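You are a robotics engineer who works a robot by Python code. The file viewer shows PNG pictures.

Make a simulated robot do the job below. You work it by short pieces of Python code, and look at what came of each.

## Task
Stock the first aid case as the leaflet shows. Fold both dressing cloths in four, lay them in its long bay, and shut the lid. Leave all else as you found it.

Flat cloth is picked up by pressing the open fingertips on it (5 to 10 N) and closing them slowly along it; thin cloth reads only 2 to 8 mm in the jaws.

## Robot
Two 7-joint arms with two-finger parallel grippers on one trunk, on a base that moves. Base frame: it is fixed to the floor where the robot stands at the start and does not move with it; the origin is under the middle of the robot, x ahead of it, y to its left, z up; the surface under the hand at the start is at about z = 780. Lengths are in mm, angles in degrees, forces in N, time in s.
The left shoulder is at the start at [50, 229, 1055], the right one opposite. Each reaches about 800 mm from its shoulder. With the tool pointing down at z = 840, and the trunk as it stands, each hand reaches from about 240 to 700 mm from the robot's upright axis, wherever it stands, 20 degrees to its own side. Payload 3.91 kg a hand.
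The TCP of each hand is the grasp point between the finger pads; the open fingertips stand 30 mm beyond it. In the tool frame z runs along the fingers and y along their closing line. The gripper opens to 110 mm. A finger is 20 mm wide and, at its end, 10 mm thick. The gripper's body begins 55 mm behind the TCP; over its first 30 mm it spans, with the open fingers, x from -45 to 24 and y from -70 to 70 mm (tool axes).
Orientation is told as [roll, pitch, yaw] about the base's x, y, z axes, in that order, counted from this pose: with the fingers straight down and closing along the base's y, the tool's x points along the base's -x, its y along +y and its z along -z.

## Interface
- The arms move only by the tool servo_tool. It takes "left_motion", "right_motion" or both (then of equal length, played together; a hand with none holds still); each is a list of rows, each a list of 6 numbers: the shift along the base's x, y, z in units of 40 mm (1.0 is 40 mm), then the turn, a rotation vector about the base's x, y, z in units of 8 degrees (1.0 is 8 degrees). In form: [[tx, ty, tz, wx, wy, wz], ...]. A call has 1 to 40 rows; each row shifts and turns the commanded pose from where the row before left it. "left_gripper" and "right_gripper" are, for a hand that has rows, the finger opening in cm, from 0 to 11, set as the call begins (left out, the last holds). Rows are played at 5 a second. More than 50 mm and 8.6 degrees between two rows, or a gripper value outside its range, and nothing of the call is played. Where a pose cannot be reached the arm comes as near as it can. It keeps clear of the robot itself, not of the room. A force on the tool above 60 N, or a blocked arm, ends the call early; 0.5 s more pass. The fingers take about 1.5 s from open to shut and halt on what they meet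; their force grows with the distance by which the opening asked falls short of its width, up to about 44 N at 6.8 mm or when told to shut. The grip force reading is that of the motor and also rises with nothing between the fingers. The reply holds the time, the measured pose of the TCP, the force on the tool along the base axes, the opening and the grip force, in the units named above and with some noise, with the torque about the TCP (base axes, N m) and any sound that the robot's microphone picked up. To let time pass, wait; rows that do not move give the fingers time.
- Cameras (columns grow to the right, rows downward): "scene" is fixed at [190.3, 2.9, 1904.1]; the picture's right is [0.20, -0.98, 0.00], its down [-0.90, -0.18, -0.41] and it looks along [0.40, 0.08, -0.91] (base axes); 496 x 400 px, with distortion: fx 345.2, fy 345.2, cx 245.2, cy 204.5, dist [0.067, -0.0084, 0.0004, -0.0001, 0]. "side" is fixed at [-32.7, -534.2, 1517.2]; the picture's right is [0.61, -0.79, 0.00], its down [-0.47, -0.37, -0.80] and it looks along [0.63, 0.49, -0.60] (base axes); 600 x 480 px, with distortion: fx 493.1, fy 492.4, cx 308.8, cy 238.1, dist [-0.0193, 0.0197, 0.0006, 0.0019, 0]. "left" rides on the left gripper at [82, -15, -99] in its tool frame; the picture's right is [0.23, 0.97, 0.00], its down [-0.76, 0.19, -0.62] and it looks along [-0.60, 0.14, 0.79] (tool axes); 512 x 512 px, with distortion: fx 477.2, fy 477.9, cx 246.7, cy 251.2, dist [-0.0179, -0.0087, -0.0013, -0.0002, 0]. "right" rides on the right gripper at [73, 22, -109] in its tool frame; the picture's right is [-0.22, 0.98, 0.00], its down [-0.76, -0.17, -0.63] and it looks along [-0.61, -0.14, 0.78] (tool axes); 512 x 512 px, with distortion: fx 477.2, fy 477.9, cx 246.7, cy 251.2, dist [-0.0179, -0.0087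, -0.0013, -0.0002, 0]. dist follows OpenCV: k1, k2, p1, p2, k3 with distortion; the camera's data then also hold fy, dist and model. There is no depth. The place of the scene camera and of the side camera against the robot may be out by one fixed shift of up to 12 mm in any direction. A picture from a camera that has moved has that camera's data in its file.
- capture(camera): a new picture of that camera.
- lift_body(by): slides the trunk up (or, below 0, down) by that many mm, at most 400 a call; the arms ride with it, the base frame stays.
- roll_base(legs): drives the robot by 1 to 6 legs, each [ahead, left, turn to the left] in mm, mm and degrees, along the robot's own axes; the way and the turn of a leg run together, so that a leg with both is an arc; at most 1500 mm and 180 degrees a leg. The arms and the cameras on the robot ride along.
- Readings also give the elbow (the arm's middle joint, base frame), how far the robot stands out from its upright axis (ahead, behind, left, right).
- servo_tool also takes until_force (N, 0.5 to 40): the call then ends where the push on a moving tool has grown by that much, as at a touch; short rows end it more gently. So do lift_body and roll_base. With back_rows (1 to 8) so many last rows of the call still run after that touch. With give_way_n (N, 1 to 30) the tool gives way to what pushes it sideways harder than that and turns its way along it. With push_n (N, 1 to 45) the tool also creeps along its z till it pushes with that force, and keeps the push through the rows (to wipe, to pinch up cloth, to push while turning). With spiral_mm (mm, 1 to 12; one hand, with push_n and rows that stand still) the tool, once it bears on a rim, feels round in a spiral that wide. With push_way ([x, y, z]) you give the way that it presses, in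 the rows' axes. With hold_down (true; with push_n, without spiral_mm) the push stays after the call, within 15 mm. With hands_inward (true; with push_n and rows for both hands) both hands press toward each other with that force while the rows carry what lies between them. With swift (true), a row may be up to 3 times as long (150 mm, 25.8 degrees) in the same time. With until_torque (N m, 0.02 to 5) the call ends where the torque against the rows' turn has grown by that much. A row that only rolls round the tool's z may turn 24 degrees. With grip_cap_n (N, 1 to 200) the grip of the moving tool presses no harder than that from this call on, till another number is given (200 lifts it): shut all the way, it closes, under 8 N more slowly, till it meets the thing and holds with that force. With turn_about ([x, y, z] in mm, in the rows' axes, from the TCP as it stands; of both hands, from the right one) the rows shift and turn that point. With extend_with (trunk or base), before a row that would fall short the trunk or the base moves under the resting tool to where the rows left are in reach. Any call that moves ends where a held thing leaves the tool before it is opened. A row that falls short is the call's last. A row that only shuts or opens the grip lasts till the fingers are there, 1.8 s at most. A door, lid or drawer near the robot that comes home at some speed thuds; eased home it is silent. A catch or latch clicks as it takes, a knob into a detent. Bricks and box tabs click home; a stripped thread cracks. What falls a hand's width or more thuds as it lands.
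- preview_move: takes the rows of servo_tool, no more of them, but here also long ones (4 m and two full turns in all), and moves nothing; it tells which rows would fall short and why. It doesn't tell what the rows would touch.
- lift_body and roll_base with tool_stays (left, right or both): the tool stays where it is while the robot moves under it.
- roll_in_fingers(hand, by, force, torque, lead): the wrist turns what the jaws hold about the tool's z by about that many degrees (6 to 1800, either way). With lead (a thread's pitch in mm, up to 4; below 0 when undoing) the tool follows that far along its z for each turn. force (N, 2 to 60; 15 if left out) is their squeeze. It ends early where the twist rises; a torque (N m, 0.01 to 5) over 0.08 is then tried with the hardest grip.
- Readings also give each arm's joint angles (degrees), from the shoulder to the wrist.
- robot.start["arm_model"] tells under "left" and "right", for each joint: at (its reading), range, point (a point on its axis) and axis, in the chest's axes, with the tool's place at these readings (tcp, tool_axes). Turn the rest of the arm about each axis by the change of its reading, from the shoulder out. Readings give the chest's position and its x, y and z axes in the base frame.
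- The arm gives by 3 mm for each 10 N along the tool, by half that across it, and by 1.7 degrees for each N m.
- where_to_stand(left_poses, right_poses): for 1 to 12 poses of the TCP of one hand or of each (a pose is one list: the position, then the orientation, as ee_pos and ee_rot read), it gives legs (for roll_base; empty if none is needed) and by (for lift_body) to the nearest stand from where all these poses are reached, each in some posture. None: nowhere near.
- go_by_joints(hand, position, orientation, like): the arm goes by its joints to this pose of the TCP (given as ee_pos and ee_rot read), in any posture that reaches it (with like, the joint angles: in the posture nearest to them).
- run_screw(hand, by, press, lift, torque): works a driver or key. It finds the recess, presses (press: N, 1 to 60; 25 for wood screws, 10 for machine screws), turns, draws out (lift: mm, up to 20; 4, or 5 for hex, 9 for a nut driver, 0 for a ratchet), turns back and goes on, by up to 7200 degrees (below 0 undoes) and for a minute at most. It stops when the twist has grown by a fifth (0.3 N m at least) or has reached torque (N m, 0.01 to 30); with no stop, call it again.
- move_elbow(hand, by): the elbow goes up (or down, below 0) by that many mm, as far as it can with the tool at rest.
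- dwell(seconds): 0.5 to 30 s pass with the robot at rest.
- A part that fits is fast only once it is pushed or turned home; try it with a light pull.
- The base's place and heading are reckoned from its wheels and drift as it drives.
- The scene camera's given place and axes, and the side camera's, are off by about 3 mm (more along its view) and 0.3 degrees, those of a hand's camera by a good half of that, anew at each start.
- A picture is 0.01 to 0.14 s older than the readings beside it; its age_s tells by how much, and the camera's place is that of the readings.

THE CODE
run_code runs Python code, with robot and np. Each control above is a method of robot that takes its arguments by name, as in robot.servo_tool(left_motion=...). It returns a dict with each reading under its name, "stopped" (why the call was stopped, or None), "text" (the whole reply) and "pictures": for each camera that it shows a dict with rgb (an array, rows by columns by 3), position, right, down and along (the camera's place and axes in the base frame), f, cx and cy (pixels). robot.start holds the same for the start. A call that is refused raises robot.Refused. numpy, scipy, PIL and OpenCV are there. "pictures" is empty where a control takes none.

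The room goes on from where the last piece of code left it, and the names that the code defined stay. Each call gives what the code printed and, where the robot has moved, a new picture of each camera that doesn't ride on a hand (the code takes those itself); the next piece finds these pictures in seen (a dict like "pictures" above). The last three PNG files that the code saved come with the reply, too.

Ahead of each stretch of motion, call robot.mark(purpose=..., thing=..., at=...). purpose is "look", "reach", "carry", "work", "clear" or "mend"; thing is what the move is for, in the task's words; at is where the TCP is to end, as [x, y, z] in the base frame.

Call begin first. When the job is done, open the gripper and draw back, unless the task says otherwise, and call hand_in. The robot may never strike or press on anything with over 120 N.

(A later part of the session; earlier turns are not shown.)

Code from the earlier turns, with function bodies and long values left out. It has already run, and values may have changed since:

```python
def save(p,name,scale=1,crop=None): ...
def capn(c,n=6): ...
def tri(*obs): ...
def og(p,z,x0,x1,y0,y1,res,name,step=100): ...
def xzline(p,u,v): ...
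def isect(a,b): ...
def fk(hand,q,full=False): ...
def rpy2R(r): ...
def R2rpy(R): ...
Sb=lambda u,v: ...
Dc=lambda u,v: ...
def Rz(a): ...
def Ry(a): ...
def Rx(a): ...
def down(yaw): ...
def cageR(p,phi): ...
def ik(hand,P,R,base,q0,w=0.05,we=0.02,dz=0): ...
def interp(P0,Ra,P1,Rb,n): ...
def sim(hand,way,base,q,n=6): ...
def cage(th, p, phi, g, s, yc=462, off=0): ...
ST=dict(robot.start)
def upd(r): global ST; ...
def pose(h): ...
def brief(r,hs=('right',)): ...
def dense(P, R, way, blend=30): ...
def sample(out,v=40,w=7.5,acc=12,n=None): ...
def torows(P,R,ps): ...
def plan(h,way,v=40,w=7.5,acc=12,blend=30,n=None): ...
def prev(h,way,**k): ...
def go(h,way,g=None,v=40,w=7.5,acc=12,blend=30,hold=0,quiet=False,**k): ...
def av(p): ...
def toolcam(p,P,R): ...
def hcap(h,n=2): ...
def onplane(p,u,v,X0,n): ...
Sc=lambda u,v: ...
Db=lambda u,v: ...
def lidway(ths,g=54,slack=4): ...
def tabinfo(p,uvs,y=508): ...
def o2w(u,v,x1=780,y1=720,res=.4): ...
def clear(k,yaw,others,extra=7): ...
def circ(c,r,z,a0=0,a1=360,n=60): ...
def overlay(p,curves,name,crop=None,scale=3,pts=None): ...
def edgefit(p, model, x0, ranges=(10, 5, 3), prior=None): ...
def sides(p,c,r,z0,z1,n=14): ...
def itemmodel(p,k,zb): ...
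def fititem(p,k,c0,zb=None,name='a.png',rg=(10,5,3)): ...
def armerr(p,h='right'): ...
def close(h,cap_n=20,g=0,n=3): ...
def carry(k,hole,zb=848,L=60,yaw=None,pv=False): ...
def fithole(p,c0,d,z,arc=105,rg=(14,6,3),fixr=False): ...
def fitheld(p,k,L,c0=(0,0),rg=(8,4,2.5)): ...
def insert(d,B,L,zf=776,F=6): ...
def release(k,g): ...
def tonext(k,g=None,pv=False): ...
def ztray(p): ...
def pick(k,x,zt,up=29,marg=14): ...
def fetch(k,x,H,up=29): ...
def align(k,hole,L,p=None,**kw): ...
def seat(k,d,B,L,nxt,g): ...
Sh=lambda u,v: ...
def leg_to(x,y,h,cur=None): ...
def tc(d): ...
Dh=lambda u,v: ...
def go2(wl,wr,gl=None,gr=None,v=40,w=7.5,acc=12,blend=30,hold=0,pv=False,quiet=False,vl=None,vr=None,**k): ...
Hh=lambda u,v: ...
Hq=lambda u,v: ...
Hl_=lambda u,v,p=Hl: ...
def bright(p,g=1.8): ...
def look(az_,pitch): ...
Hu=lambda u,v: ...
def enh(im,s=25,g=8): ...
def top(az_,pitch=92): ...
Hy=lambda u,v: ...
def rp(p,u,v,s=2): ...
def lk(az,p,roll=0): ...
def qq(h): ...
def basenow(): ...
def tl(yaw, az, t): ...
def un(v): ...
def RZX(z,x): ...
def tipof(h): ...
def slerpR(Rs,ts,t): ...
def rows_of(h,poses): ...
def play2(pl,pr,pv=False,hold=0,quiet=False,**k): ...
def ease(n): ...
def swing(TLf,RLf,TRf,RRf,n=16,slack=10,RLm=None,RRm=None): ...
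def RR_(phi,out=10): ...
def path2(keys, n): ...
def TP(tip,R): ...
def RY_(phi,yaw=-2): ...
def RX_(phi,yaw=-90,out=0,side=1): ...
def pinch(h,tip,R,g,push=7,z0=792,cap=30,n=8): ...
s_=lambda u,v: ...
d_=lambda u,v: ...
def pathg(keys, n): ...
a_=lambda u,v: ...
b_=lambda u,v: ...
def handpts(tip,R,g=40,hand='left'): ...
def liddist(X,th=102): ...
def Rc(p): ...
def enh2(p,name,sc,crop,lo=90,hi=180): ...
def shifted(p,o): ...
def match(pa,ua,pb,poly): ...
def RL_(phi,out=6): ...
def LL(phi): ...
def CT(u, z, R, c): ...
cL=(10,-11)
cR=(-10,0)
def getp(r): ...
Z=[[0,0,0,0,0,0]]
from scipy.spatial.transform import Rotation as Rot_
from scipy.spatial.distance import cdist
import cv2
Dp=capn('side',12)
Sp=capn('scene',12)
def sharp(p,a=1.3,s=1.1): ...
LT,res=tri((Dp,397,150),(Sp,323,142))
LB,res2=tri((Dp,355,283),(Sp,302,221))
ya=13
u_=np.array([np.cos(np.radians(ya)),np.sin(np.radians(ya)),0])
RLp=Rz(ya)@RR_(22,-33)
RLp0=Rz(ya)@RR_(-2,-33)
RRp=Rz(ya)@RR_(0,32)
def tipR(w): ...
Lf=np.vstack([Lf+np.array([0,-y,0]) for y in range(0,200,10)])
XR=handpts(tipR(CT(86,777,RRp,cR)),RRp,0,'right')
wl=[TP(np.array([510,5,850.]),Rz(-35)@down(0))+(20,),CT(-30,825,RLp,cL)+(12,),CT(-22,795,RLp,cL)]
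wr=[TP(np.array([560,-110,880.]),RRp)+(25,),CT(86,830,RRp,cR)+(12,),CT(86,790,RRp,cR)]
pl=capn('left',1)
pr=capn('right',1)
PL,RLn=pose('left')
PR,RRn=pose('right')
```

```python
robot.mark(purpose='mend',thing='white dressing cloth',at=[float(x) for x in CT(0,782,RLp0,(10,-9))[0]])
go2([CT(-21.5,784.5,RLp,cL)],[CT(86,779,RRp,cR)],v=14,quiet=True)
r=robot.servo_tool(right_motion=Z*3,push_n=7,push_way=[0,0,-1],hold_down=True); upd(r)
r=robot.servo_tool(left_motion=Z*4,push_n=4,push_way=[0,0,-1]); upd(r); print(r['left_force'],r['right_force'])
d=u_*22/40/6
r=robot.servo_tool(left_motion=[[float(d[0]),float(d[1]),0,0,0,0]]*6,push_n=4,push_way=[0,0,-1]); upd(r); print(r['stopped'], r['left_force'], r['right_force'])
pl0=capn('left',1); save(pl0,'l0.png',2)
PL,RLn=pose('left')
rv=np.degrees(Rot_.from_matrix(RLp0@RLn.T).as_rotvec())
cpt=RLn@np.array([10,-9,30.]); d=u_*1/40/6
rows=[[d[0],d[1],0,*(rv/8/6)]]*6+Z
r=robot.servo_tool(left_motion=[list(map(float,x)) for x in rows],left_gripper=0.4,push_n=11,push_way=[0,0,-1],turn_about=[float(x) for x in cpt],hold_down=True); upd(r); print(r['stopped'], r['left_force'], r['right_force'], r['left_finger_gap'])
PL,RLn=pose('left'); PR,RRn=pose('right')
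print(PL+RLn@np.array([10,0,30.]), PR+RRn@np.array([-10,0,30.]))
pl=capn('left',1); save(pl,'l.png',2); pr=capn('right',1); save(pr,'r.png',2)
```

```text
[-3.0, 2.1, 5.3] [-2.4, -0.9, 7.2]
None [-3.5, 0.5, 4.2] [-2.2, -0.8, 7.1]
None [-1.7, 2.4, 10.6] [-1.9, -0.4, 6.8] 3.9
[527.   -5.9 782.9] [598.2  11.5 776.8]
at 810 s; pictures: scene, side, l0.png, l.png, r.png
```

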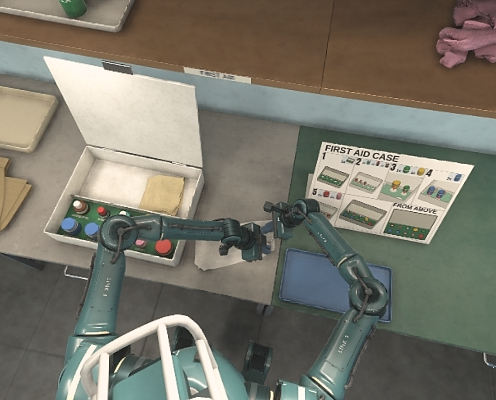

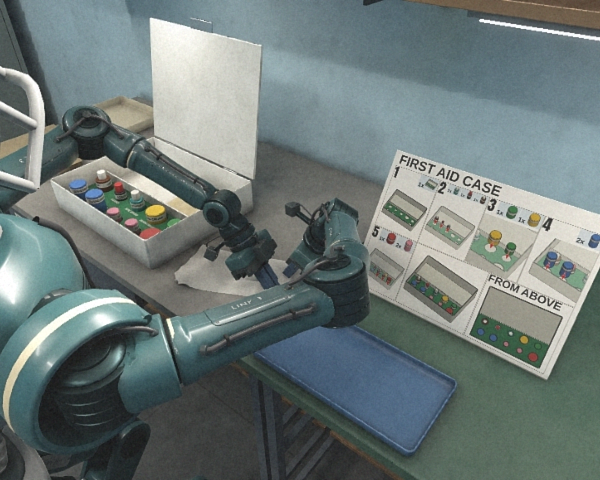

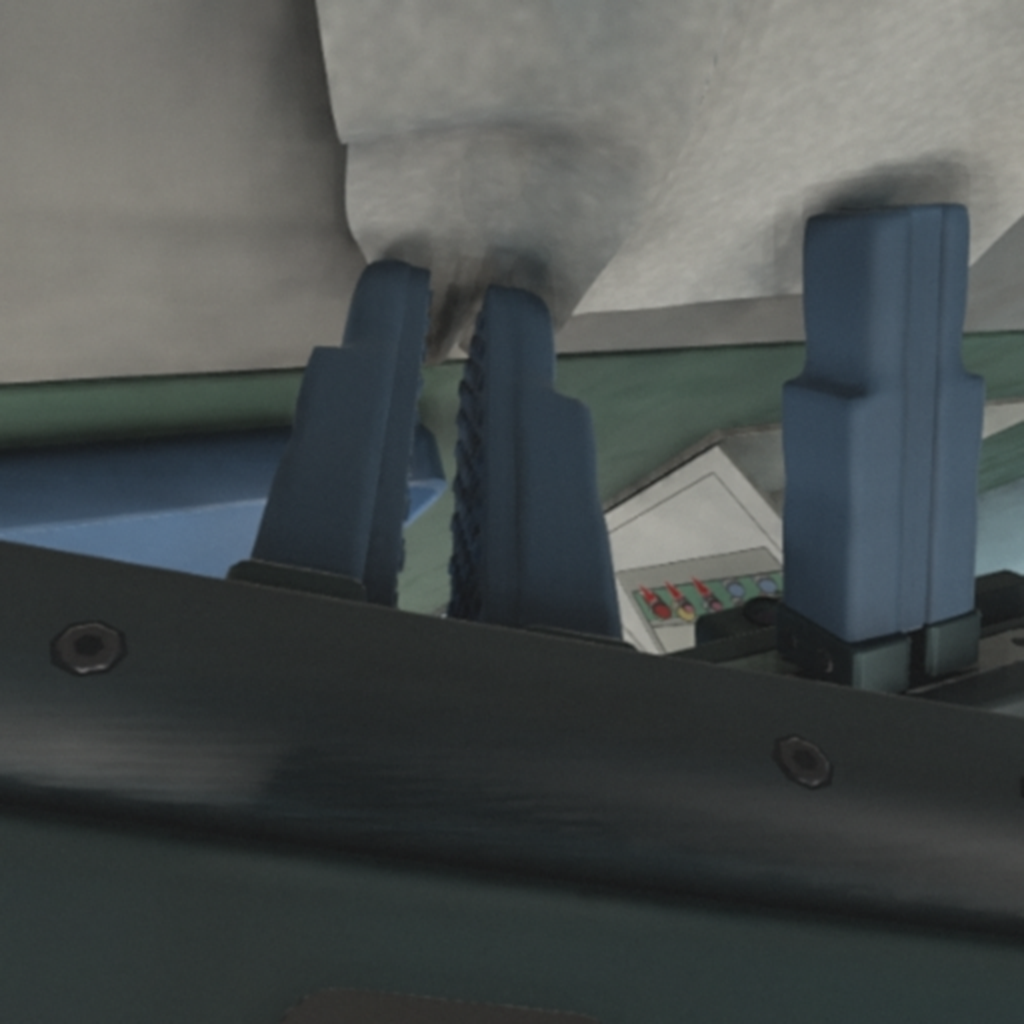

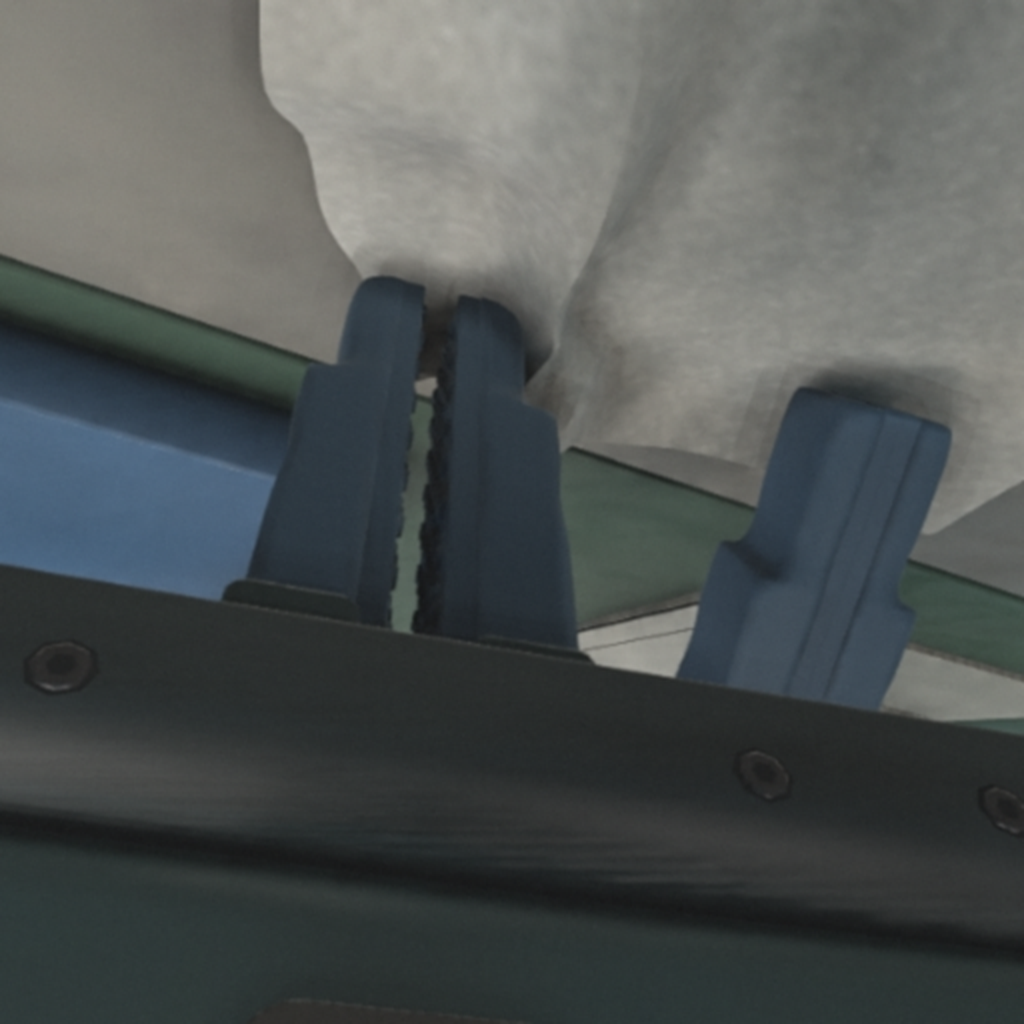

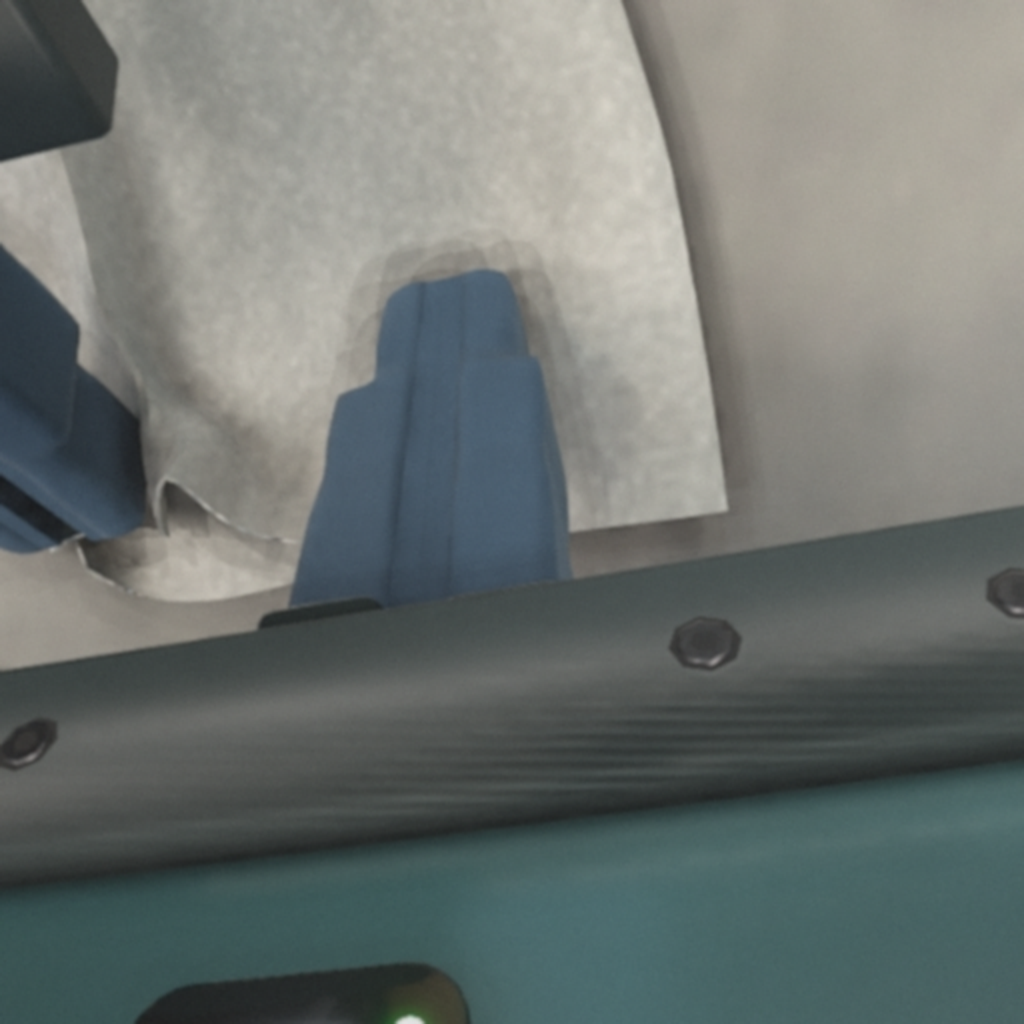

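```python
robot.mark(purpose='mend',thing='white dressing cloth',at=[float(x) for x in CT(114,777,RRp,cR)[0]])
d=u_*28/40/8
r=robot.servo_tool(right_motion=[[float(d[0]),float(d[1]),0,0,0,0]]*8+Z,push_n=5,push_way=[0,0,-1]); upd(r); print(r['stopped'], r['left_force'], r['right_force'])
PL,RLn=pose('left'); PR,RRn=pose('right')
print(PL+RLn@np.array([10,0,30.]), PR+RRn@np.array([-10,0,30.]))
pl=capn('left',1); save(pl,'l.png',2); pr=capn('right',1); save(pr,'r.png',2)
og(pr,779,460,680,-70,120,0.25,'ogr.png',20)
```

```text
None [-0.9, 1.9, 10.5] [-3.0, -0.6, 5.2]
[527.3  -5.9 782.9] [624.   17.8 776.8]
at 812 s; pictures: scene, side, l.png, r.png, ogr.png
```

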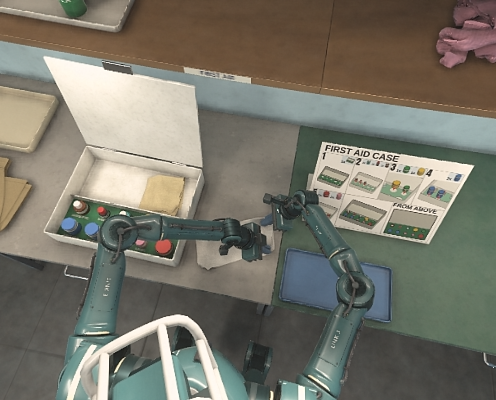

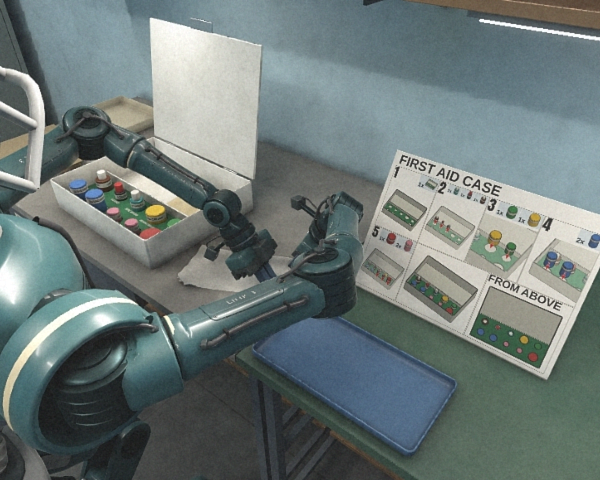

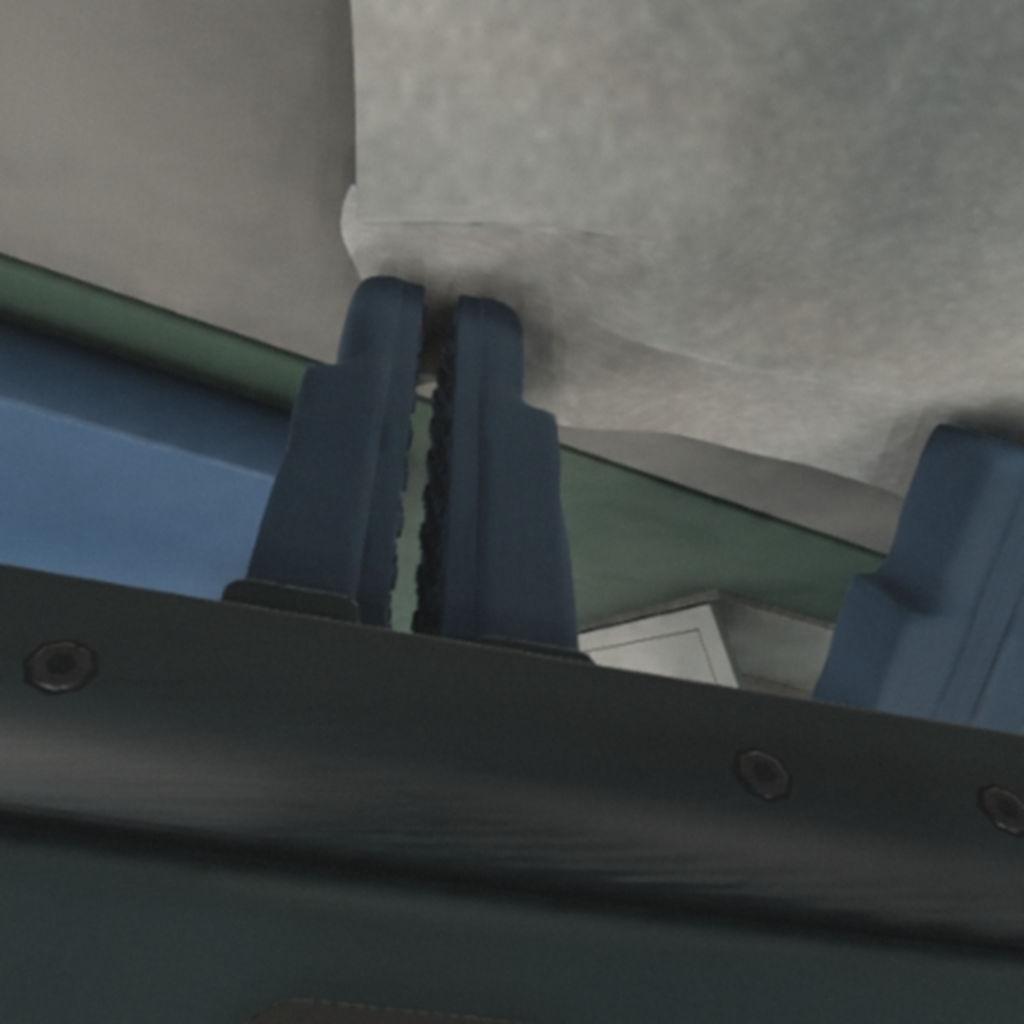

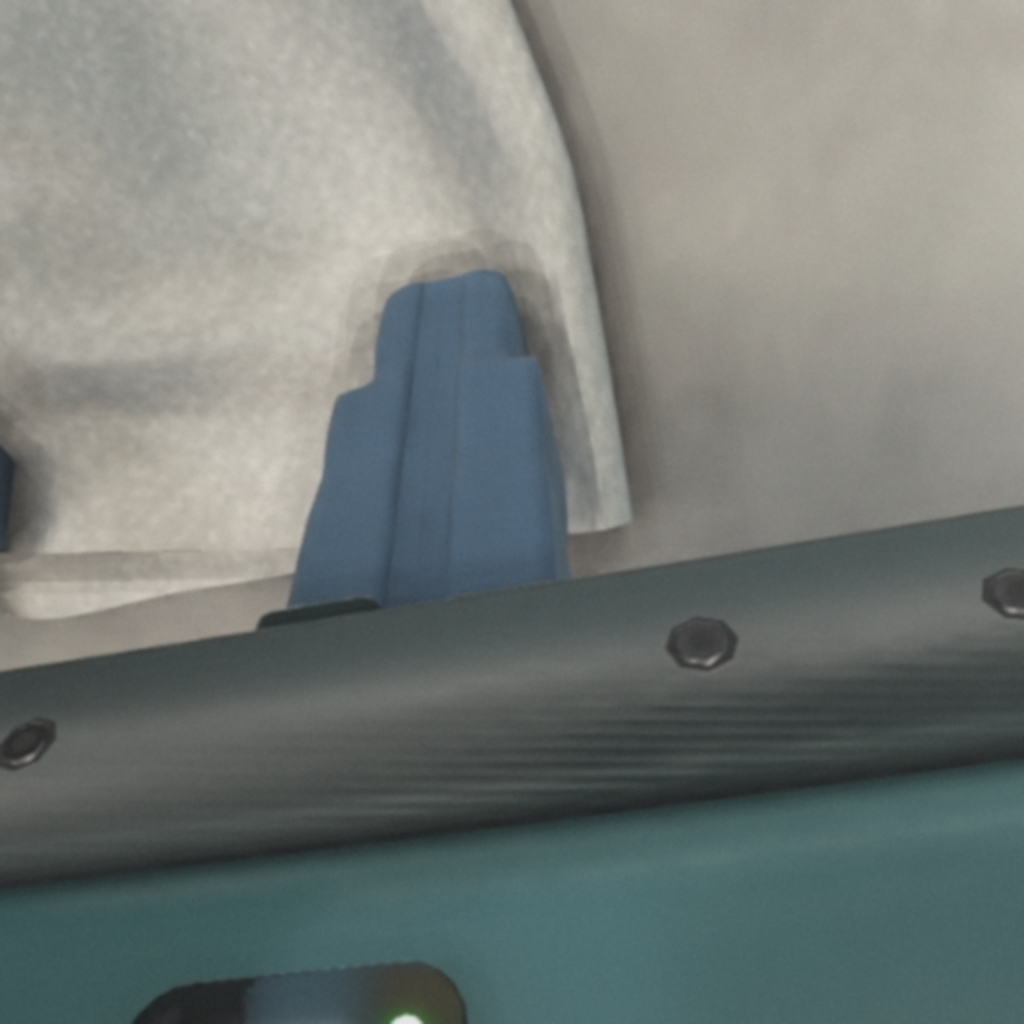

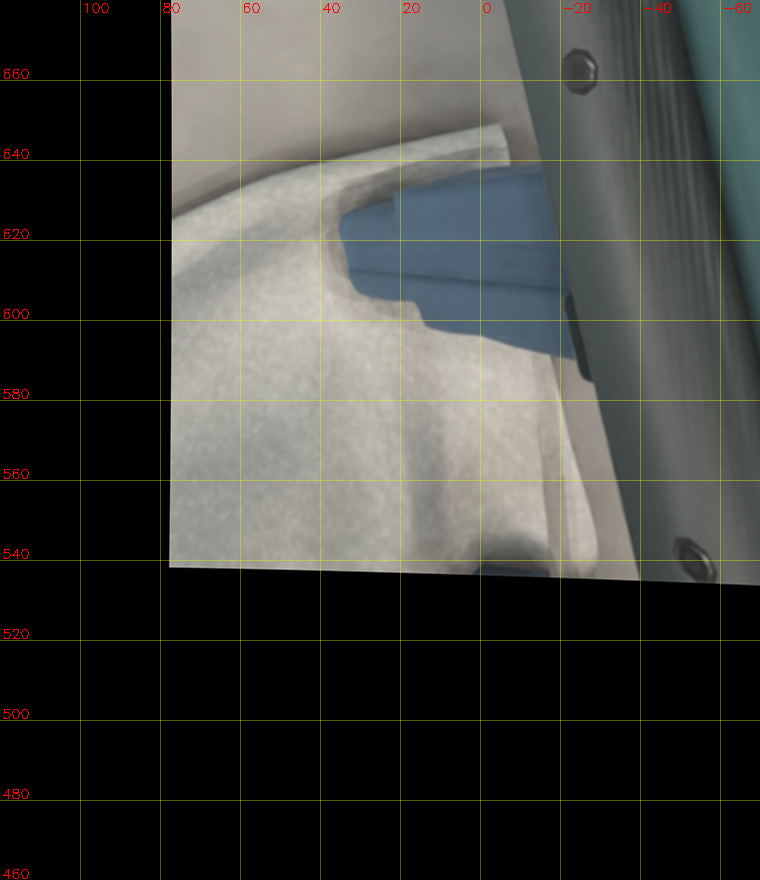

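```python
robot.mark(purpose='mend',thing='white dressing cloth',at=[float(x) for x in CT(127,777,RRp,cR)[0]])
go('right',[CT(115,790,RRp,cR)+(4,),CT(127,790,RRp,cR)+(4,),CT(127,779,RRp,cR)],v=12,quiet=True)
r=robot.servo_tool(right_motion=Z*7,push_n=12,push_way=[0,0,-1]); upd(r); print(r['right_force'])
pr=capn('right',1); save(pr,'r.png',2)
tR=tipof('right'); RRn=pose('right')[1]; tL=tipof('left'); RLn=pose('left')[1]
wr=[TP(tR+np.array([-3,-2,35.]),RRn)+(12,),TP(np.array([545,-110,885.]),RRn)+(25,),TP(np.array([500,-225,890.]),RRn)]
wl=[TP(tL+np.array([-3,3,30.]),RLn)+(12,),TP(np.array([505,40,860.]),Rz(-55)@down(0))+(20,),TP(np.array([520,45,862.]),Rz(-25)@down(0))+(20,),TP(np.array([562,28,850.]),down(17))]
print(go2(wl,wr,gl=4,v=28,pv=True)['text'])
```

```text
[-3.3, -1.4, 13.7]
18 every row is in reach
every row is in reach
at 815 s; pictures: scene, side, r.png
```

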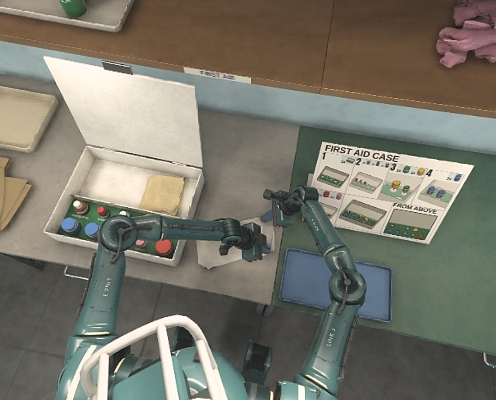

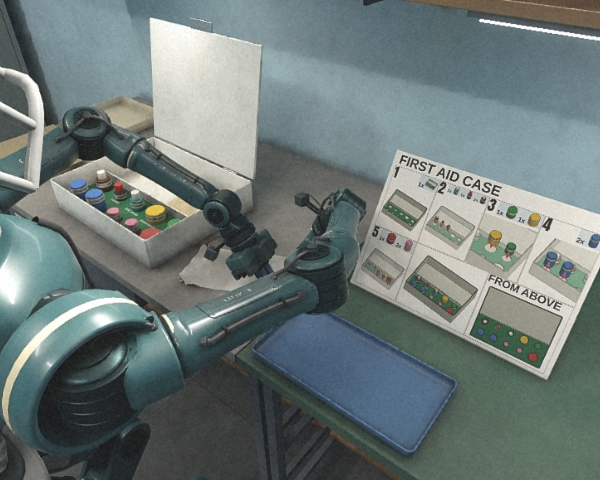

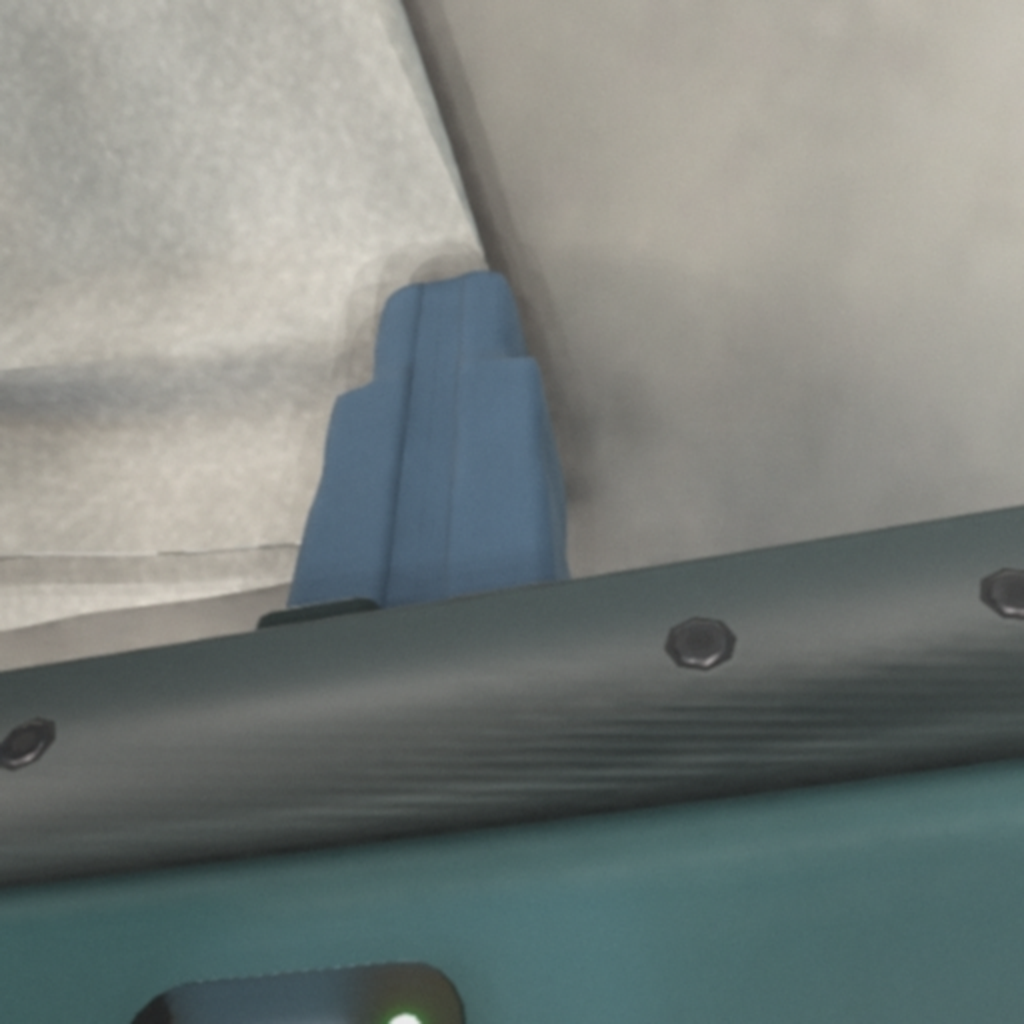

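```python
robot.mark(purpose='reach',thing='white dressing cloth',at=[float(x) for x in wl[-1][0]])
go2([wl[0][:2]],[wr[0][:2]],v=26,quiet=True)
go2(wl[1:],wr[1:],gl=32,v=28)
pl=capn('left',1); save(pl,'l.png',2)
Dp=capn('side',8); Sp=capn('scene',8)
og(pl,782,460,680,-80,140,0.25,'ogl.png',20)
og(sharp(Sp),787,400,680,-60,280,0.33,'og.png',20)
og(sharp(Dp),787,400,680,-60,280,0.33,'ogd.png',20)
```

```text
t=820.1 stop=None | left [562.3  27.8 880. ] [ 0.2  0.1 17. ] F[-4.5  2.8 -2.2] gap 31.9 grip 0.0 q[ 110   -9 -122   60  126  -73   74] | right [ 503.6 -240.6  915. ] [  0.4  32.2 -77. ] F[-1.5  0.1  2.1] gap 0.0 grip 4.2 q[ 105   67 -106   86  -52   86  -87]
   left joints allow a turn about the tool's z of: [250.0, -110.0]
   right joints allow a turn about the tool's z of: [270.0, -80.0]
   stops so far: 1
at 820 s; pictures: scene, side, ogl.png, og.png, ogd.png
```

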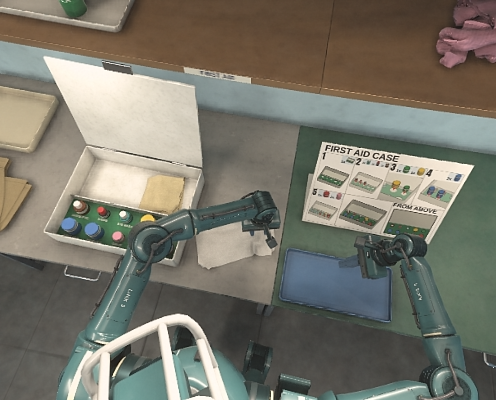

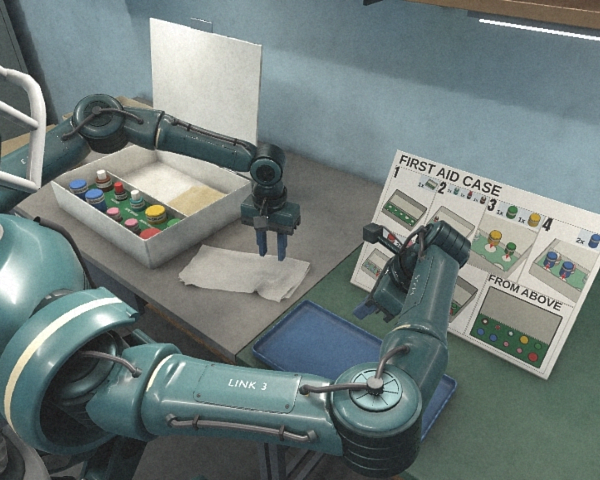

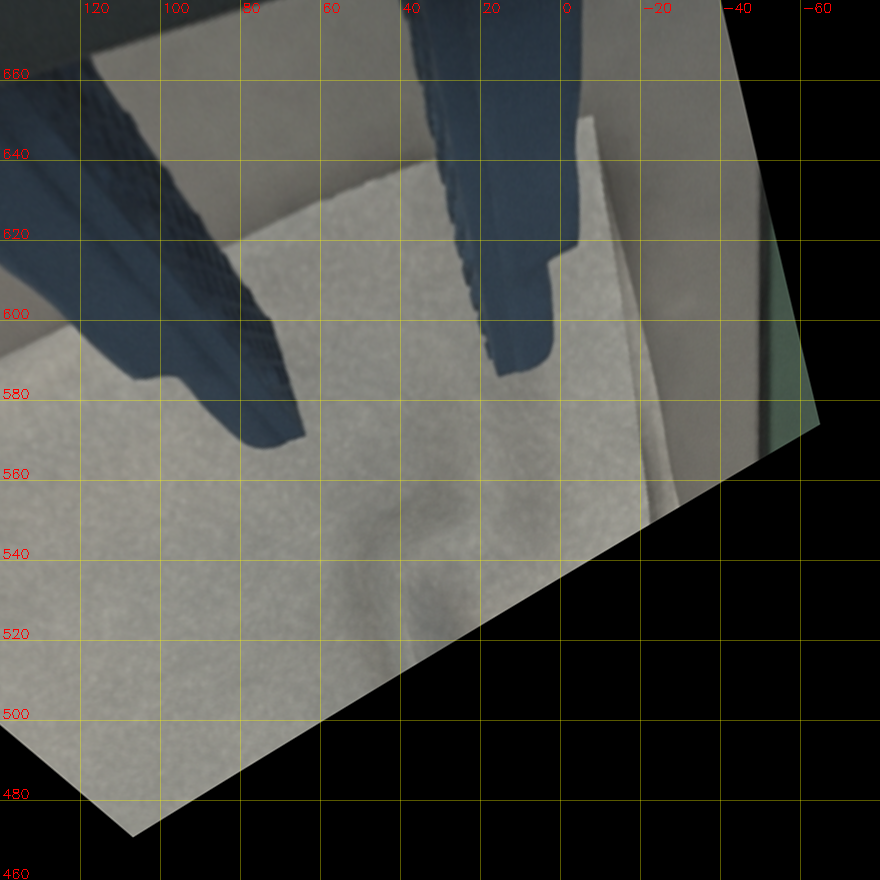

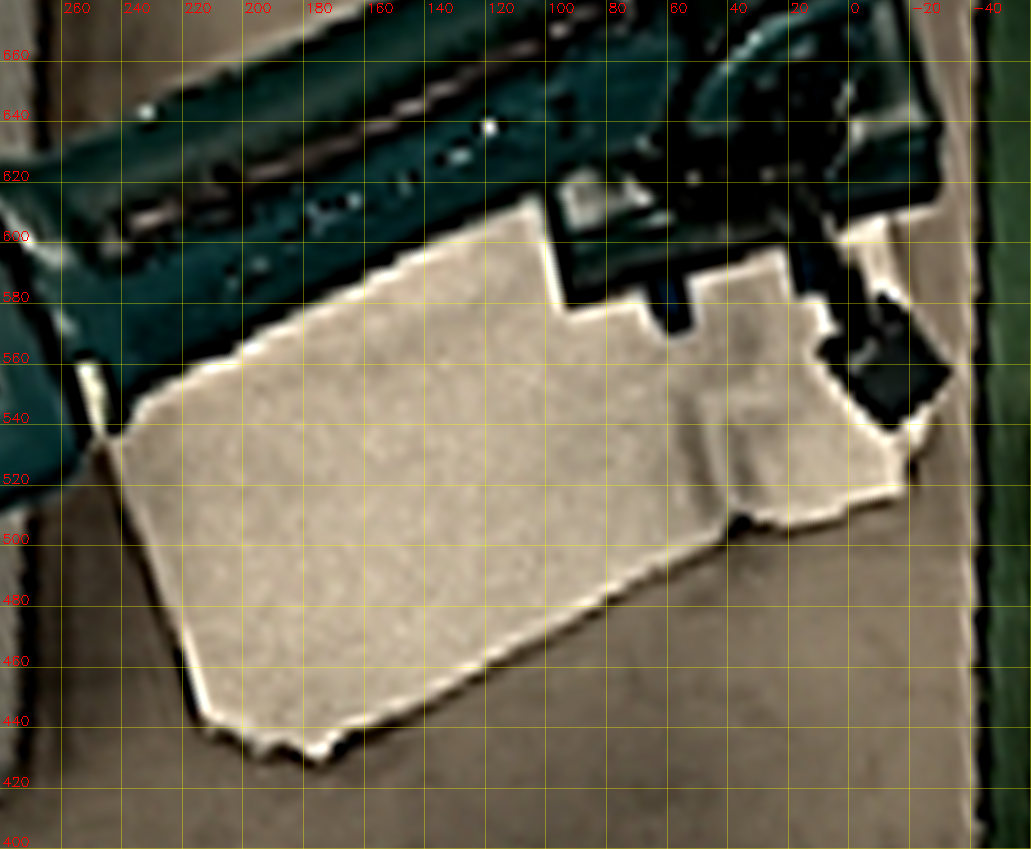

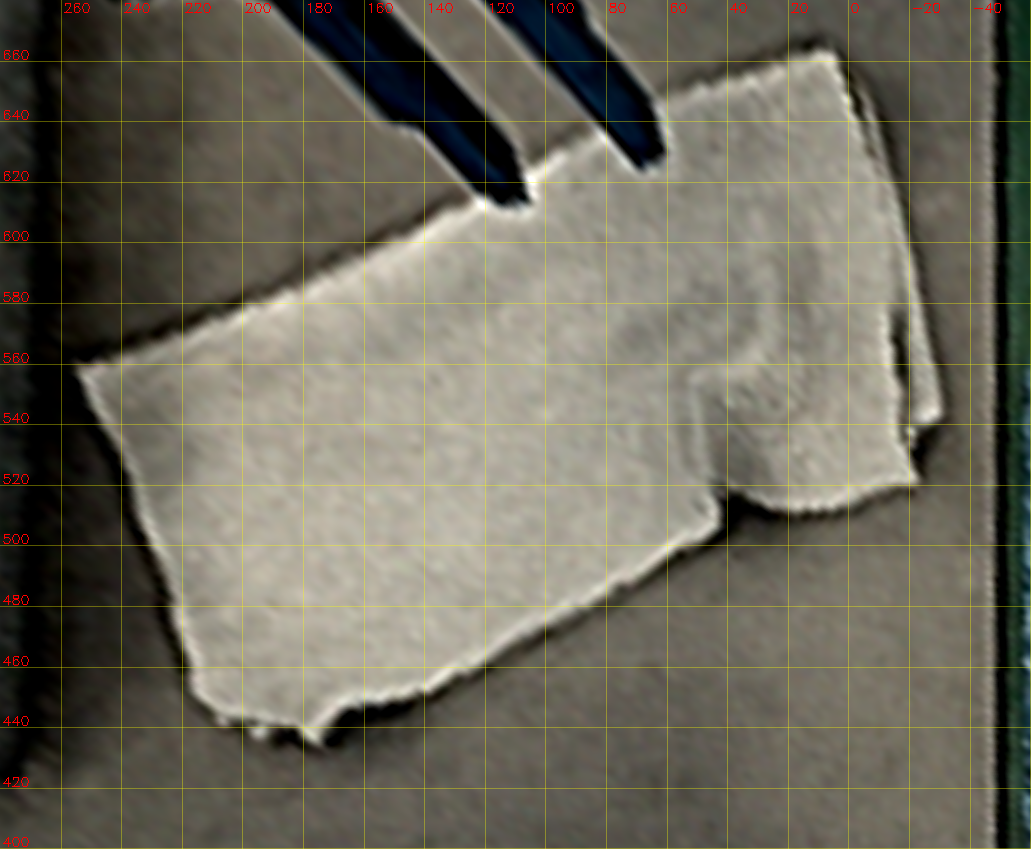

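```python
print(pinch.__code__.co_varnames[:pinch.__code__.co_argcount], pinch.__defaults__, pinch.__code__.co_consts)
Rp=down(15)
robot.mark(purpose='reach',thing='white dressing cloth',at=[574.,7.,812.])
r=pinch('left',[574,7],Rp,33,push=8,z0=790,cap=30)
print(tipof('left'),ST['left_finger_gap'],ST['left_grip_force'])
pl=capn('left',1); save(pl,'l.png',2)
Dp=capn('side',2); save(Dp,'side.png',6,(160,220,330,330))
```

```text
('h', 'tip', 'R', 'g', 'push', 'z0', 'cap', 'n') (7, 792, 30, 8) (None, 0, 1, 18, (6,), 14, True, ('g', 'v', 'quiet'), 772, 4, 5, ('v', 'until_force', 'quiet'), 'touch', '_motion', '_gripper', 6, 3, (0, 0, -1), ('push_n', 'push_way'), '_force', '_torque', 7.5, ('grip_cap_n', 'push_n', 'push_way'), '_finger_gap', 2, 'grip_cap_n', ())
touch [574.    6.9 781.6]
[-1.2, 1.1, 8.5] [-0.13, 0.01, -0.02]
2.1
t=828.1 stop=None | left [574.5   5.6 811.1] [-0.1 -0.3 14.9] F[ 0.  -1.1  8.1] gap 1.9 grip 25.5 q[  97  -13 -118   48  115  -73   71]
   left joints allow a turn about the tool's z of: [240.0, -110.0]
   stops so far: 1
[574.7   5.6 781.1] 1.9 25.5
at 828 s; pictures: scene, side, l.png, side.png
```

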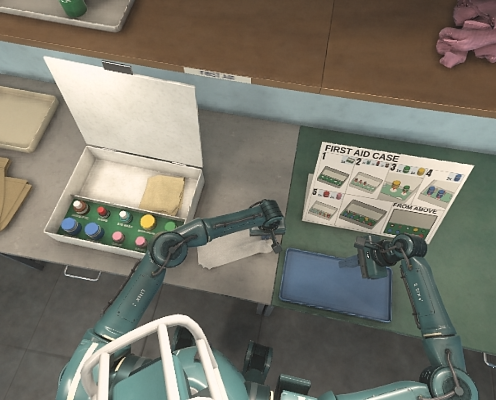

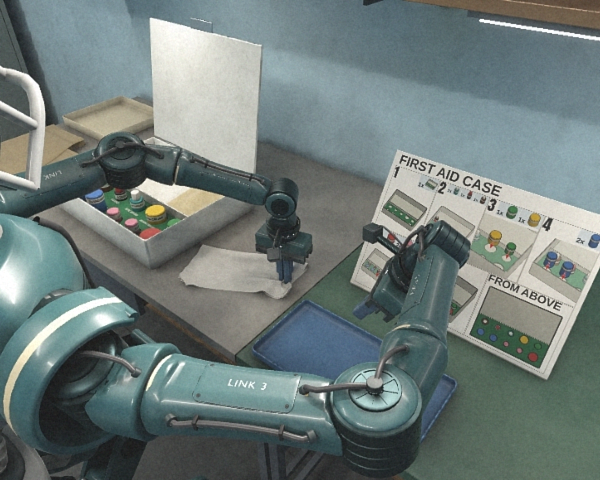

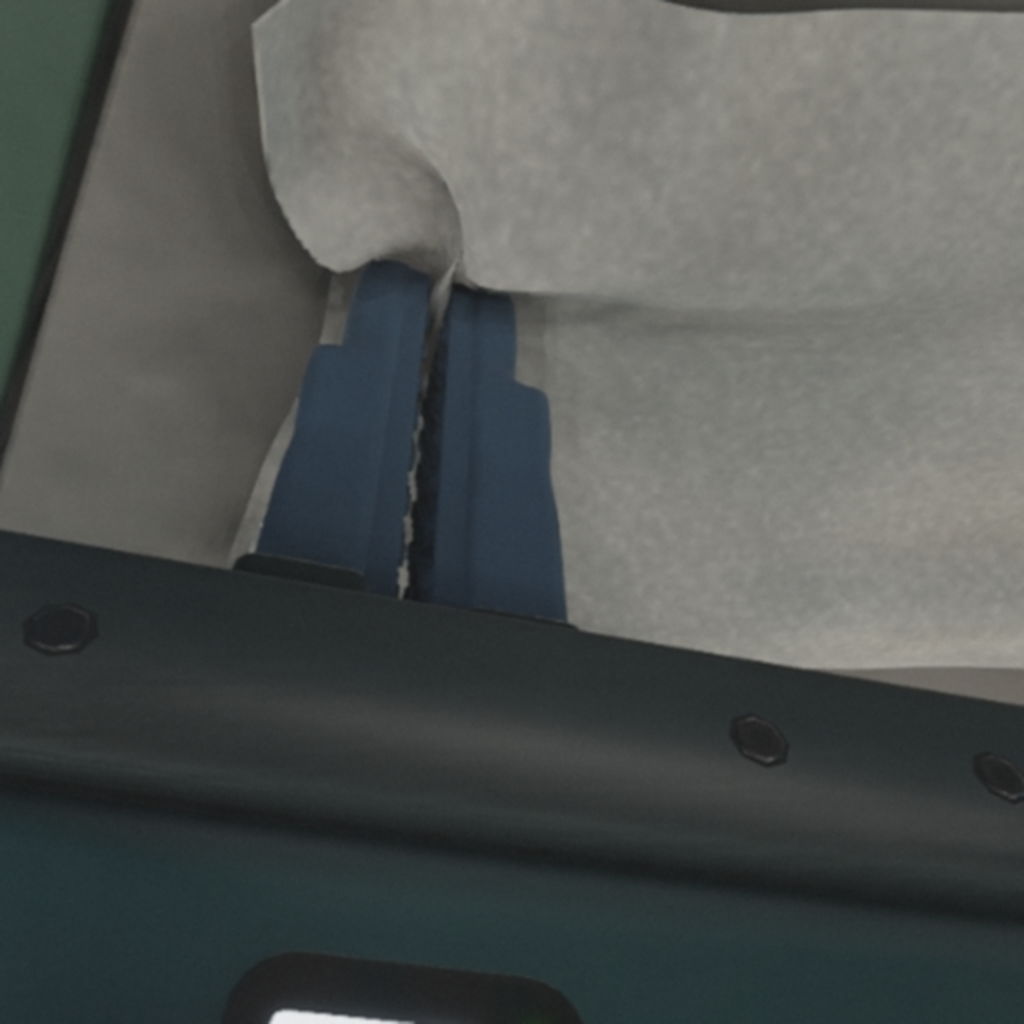

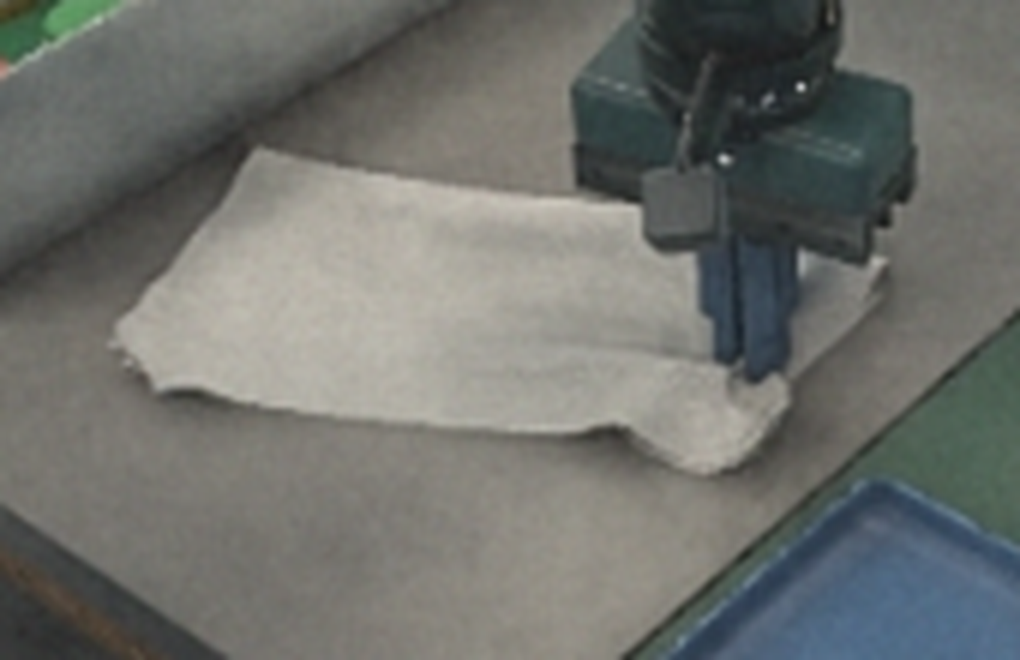

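```python
ya=20; u_=np.array([np.cos(np.radians(ya)),np.sin(np.radians(ya)),0]); v_=np.array([-u_[1],u_[0],0]); zz=np.array([0,0,1.])
t0=tipof('left')
way=[TP(t0-10*v_+16*zz,down(17))+(6,),TP(t0-40*v_+36*zz,down(19))+(8,),TP(t0-52*v_+46*zz,down(20))]
print(prev('left',way,v=14)['text'])
robot.mark(purpose='work',thing='white dressing cloth',at=[float(x) for x in way[-1][0]])
go('left',way,v=14)
pl=capn('left',1); save(pl,'l.png',2)
Dp=capn('side',4); save(Dp,'side.png',6,(170,215,340,325))
Sp=capn('scene',4); og(Sp,787,400,720,-100,280,0.4,'og.png',20)
```

```text
6 left hand would fall short: row 5, 6 (row 5: joint 2 at its end (1 is at the shoulder); short by 8.0 mm and 0.0 degrees; no clear posture reaches the last pose from here; it does with the base 100.0 mm ahead and 0.0 to the left; it does with the tool turned by [-6.0, -14.0, 0.0] degrees about the base axes; with extend_with the robot looks for a place from which the rows are in reach)
left hand would fall short: row 5, 6 (row 5: joint 2 at its end (1 is at the shoulder); short by 8.0 mm and 0.0 degrees; no clear posture reaches the last pose from here; it does with the base 100.0 mm ahead and 0.0 to the left; it does with the tool turned by [-6.0, -14.0, 0.0] degrees about the base axes; with extend_with the robot looks for a place from which the rows are in reach)
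t=829.9 stop=None | left [587.4 -30.5 844.5] [ 0.   0.3 19.1] F[-0.3  0.3  0. ] gap 1.9 grip 25.7 q[ 88 -23 -91  26  90 -88  68]
   left hand out of reach, approached as far as the arm can: row 5 (row 5: joint 2 at its end (1 is at the shoulder); short by 8.0 mm and 0.0 degrees)
   left joints allow a turn about the tool's z of: [240.0, -100.0]
   stops so far: 1
at 830 s; pictures: scene, side, l.png, side.png, og.png
```

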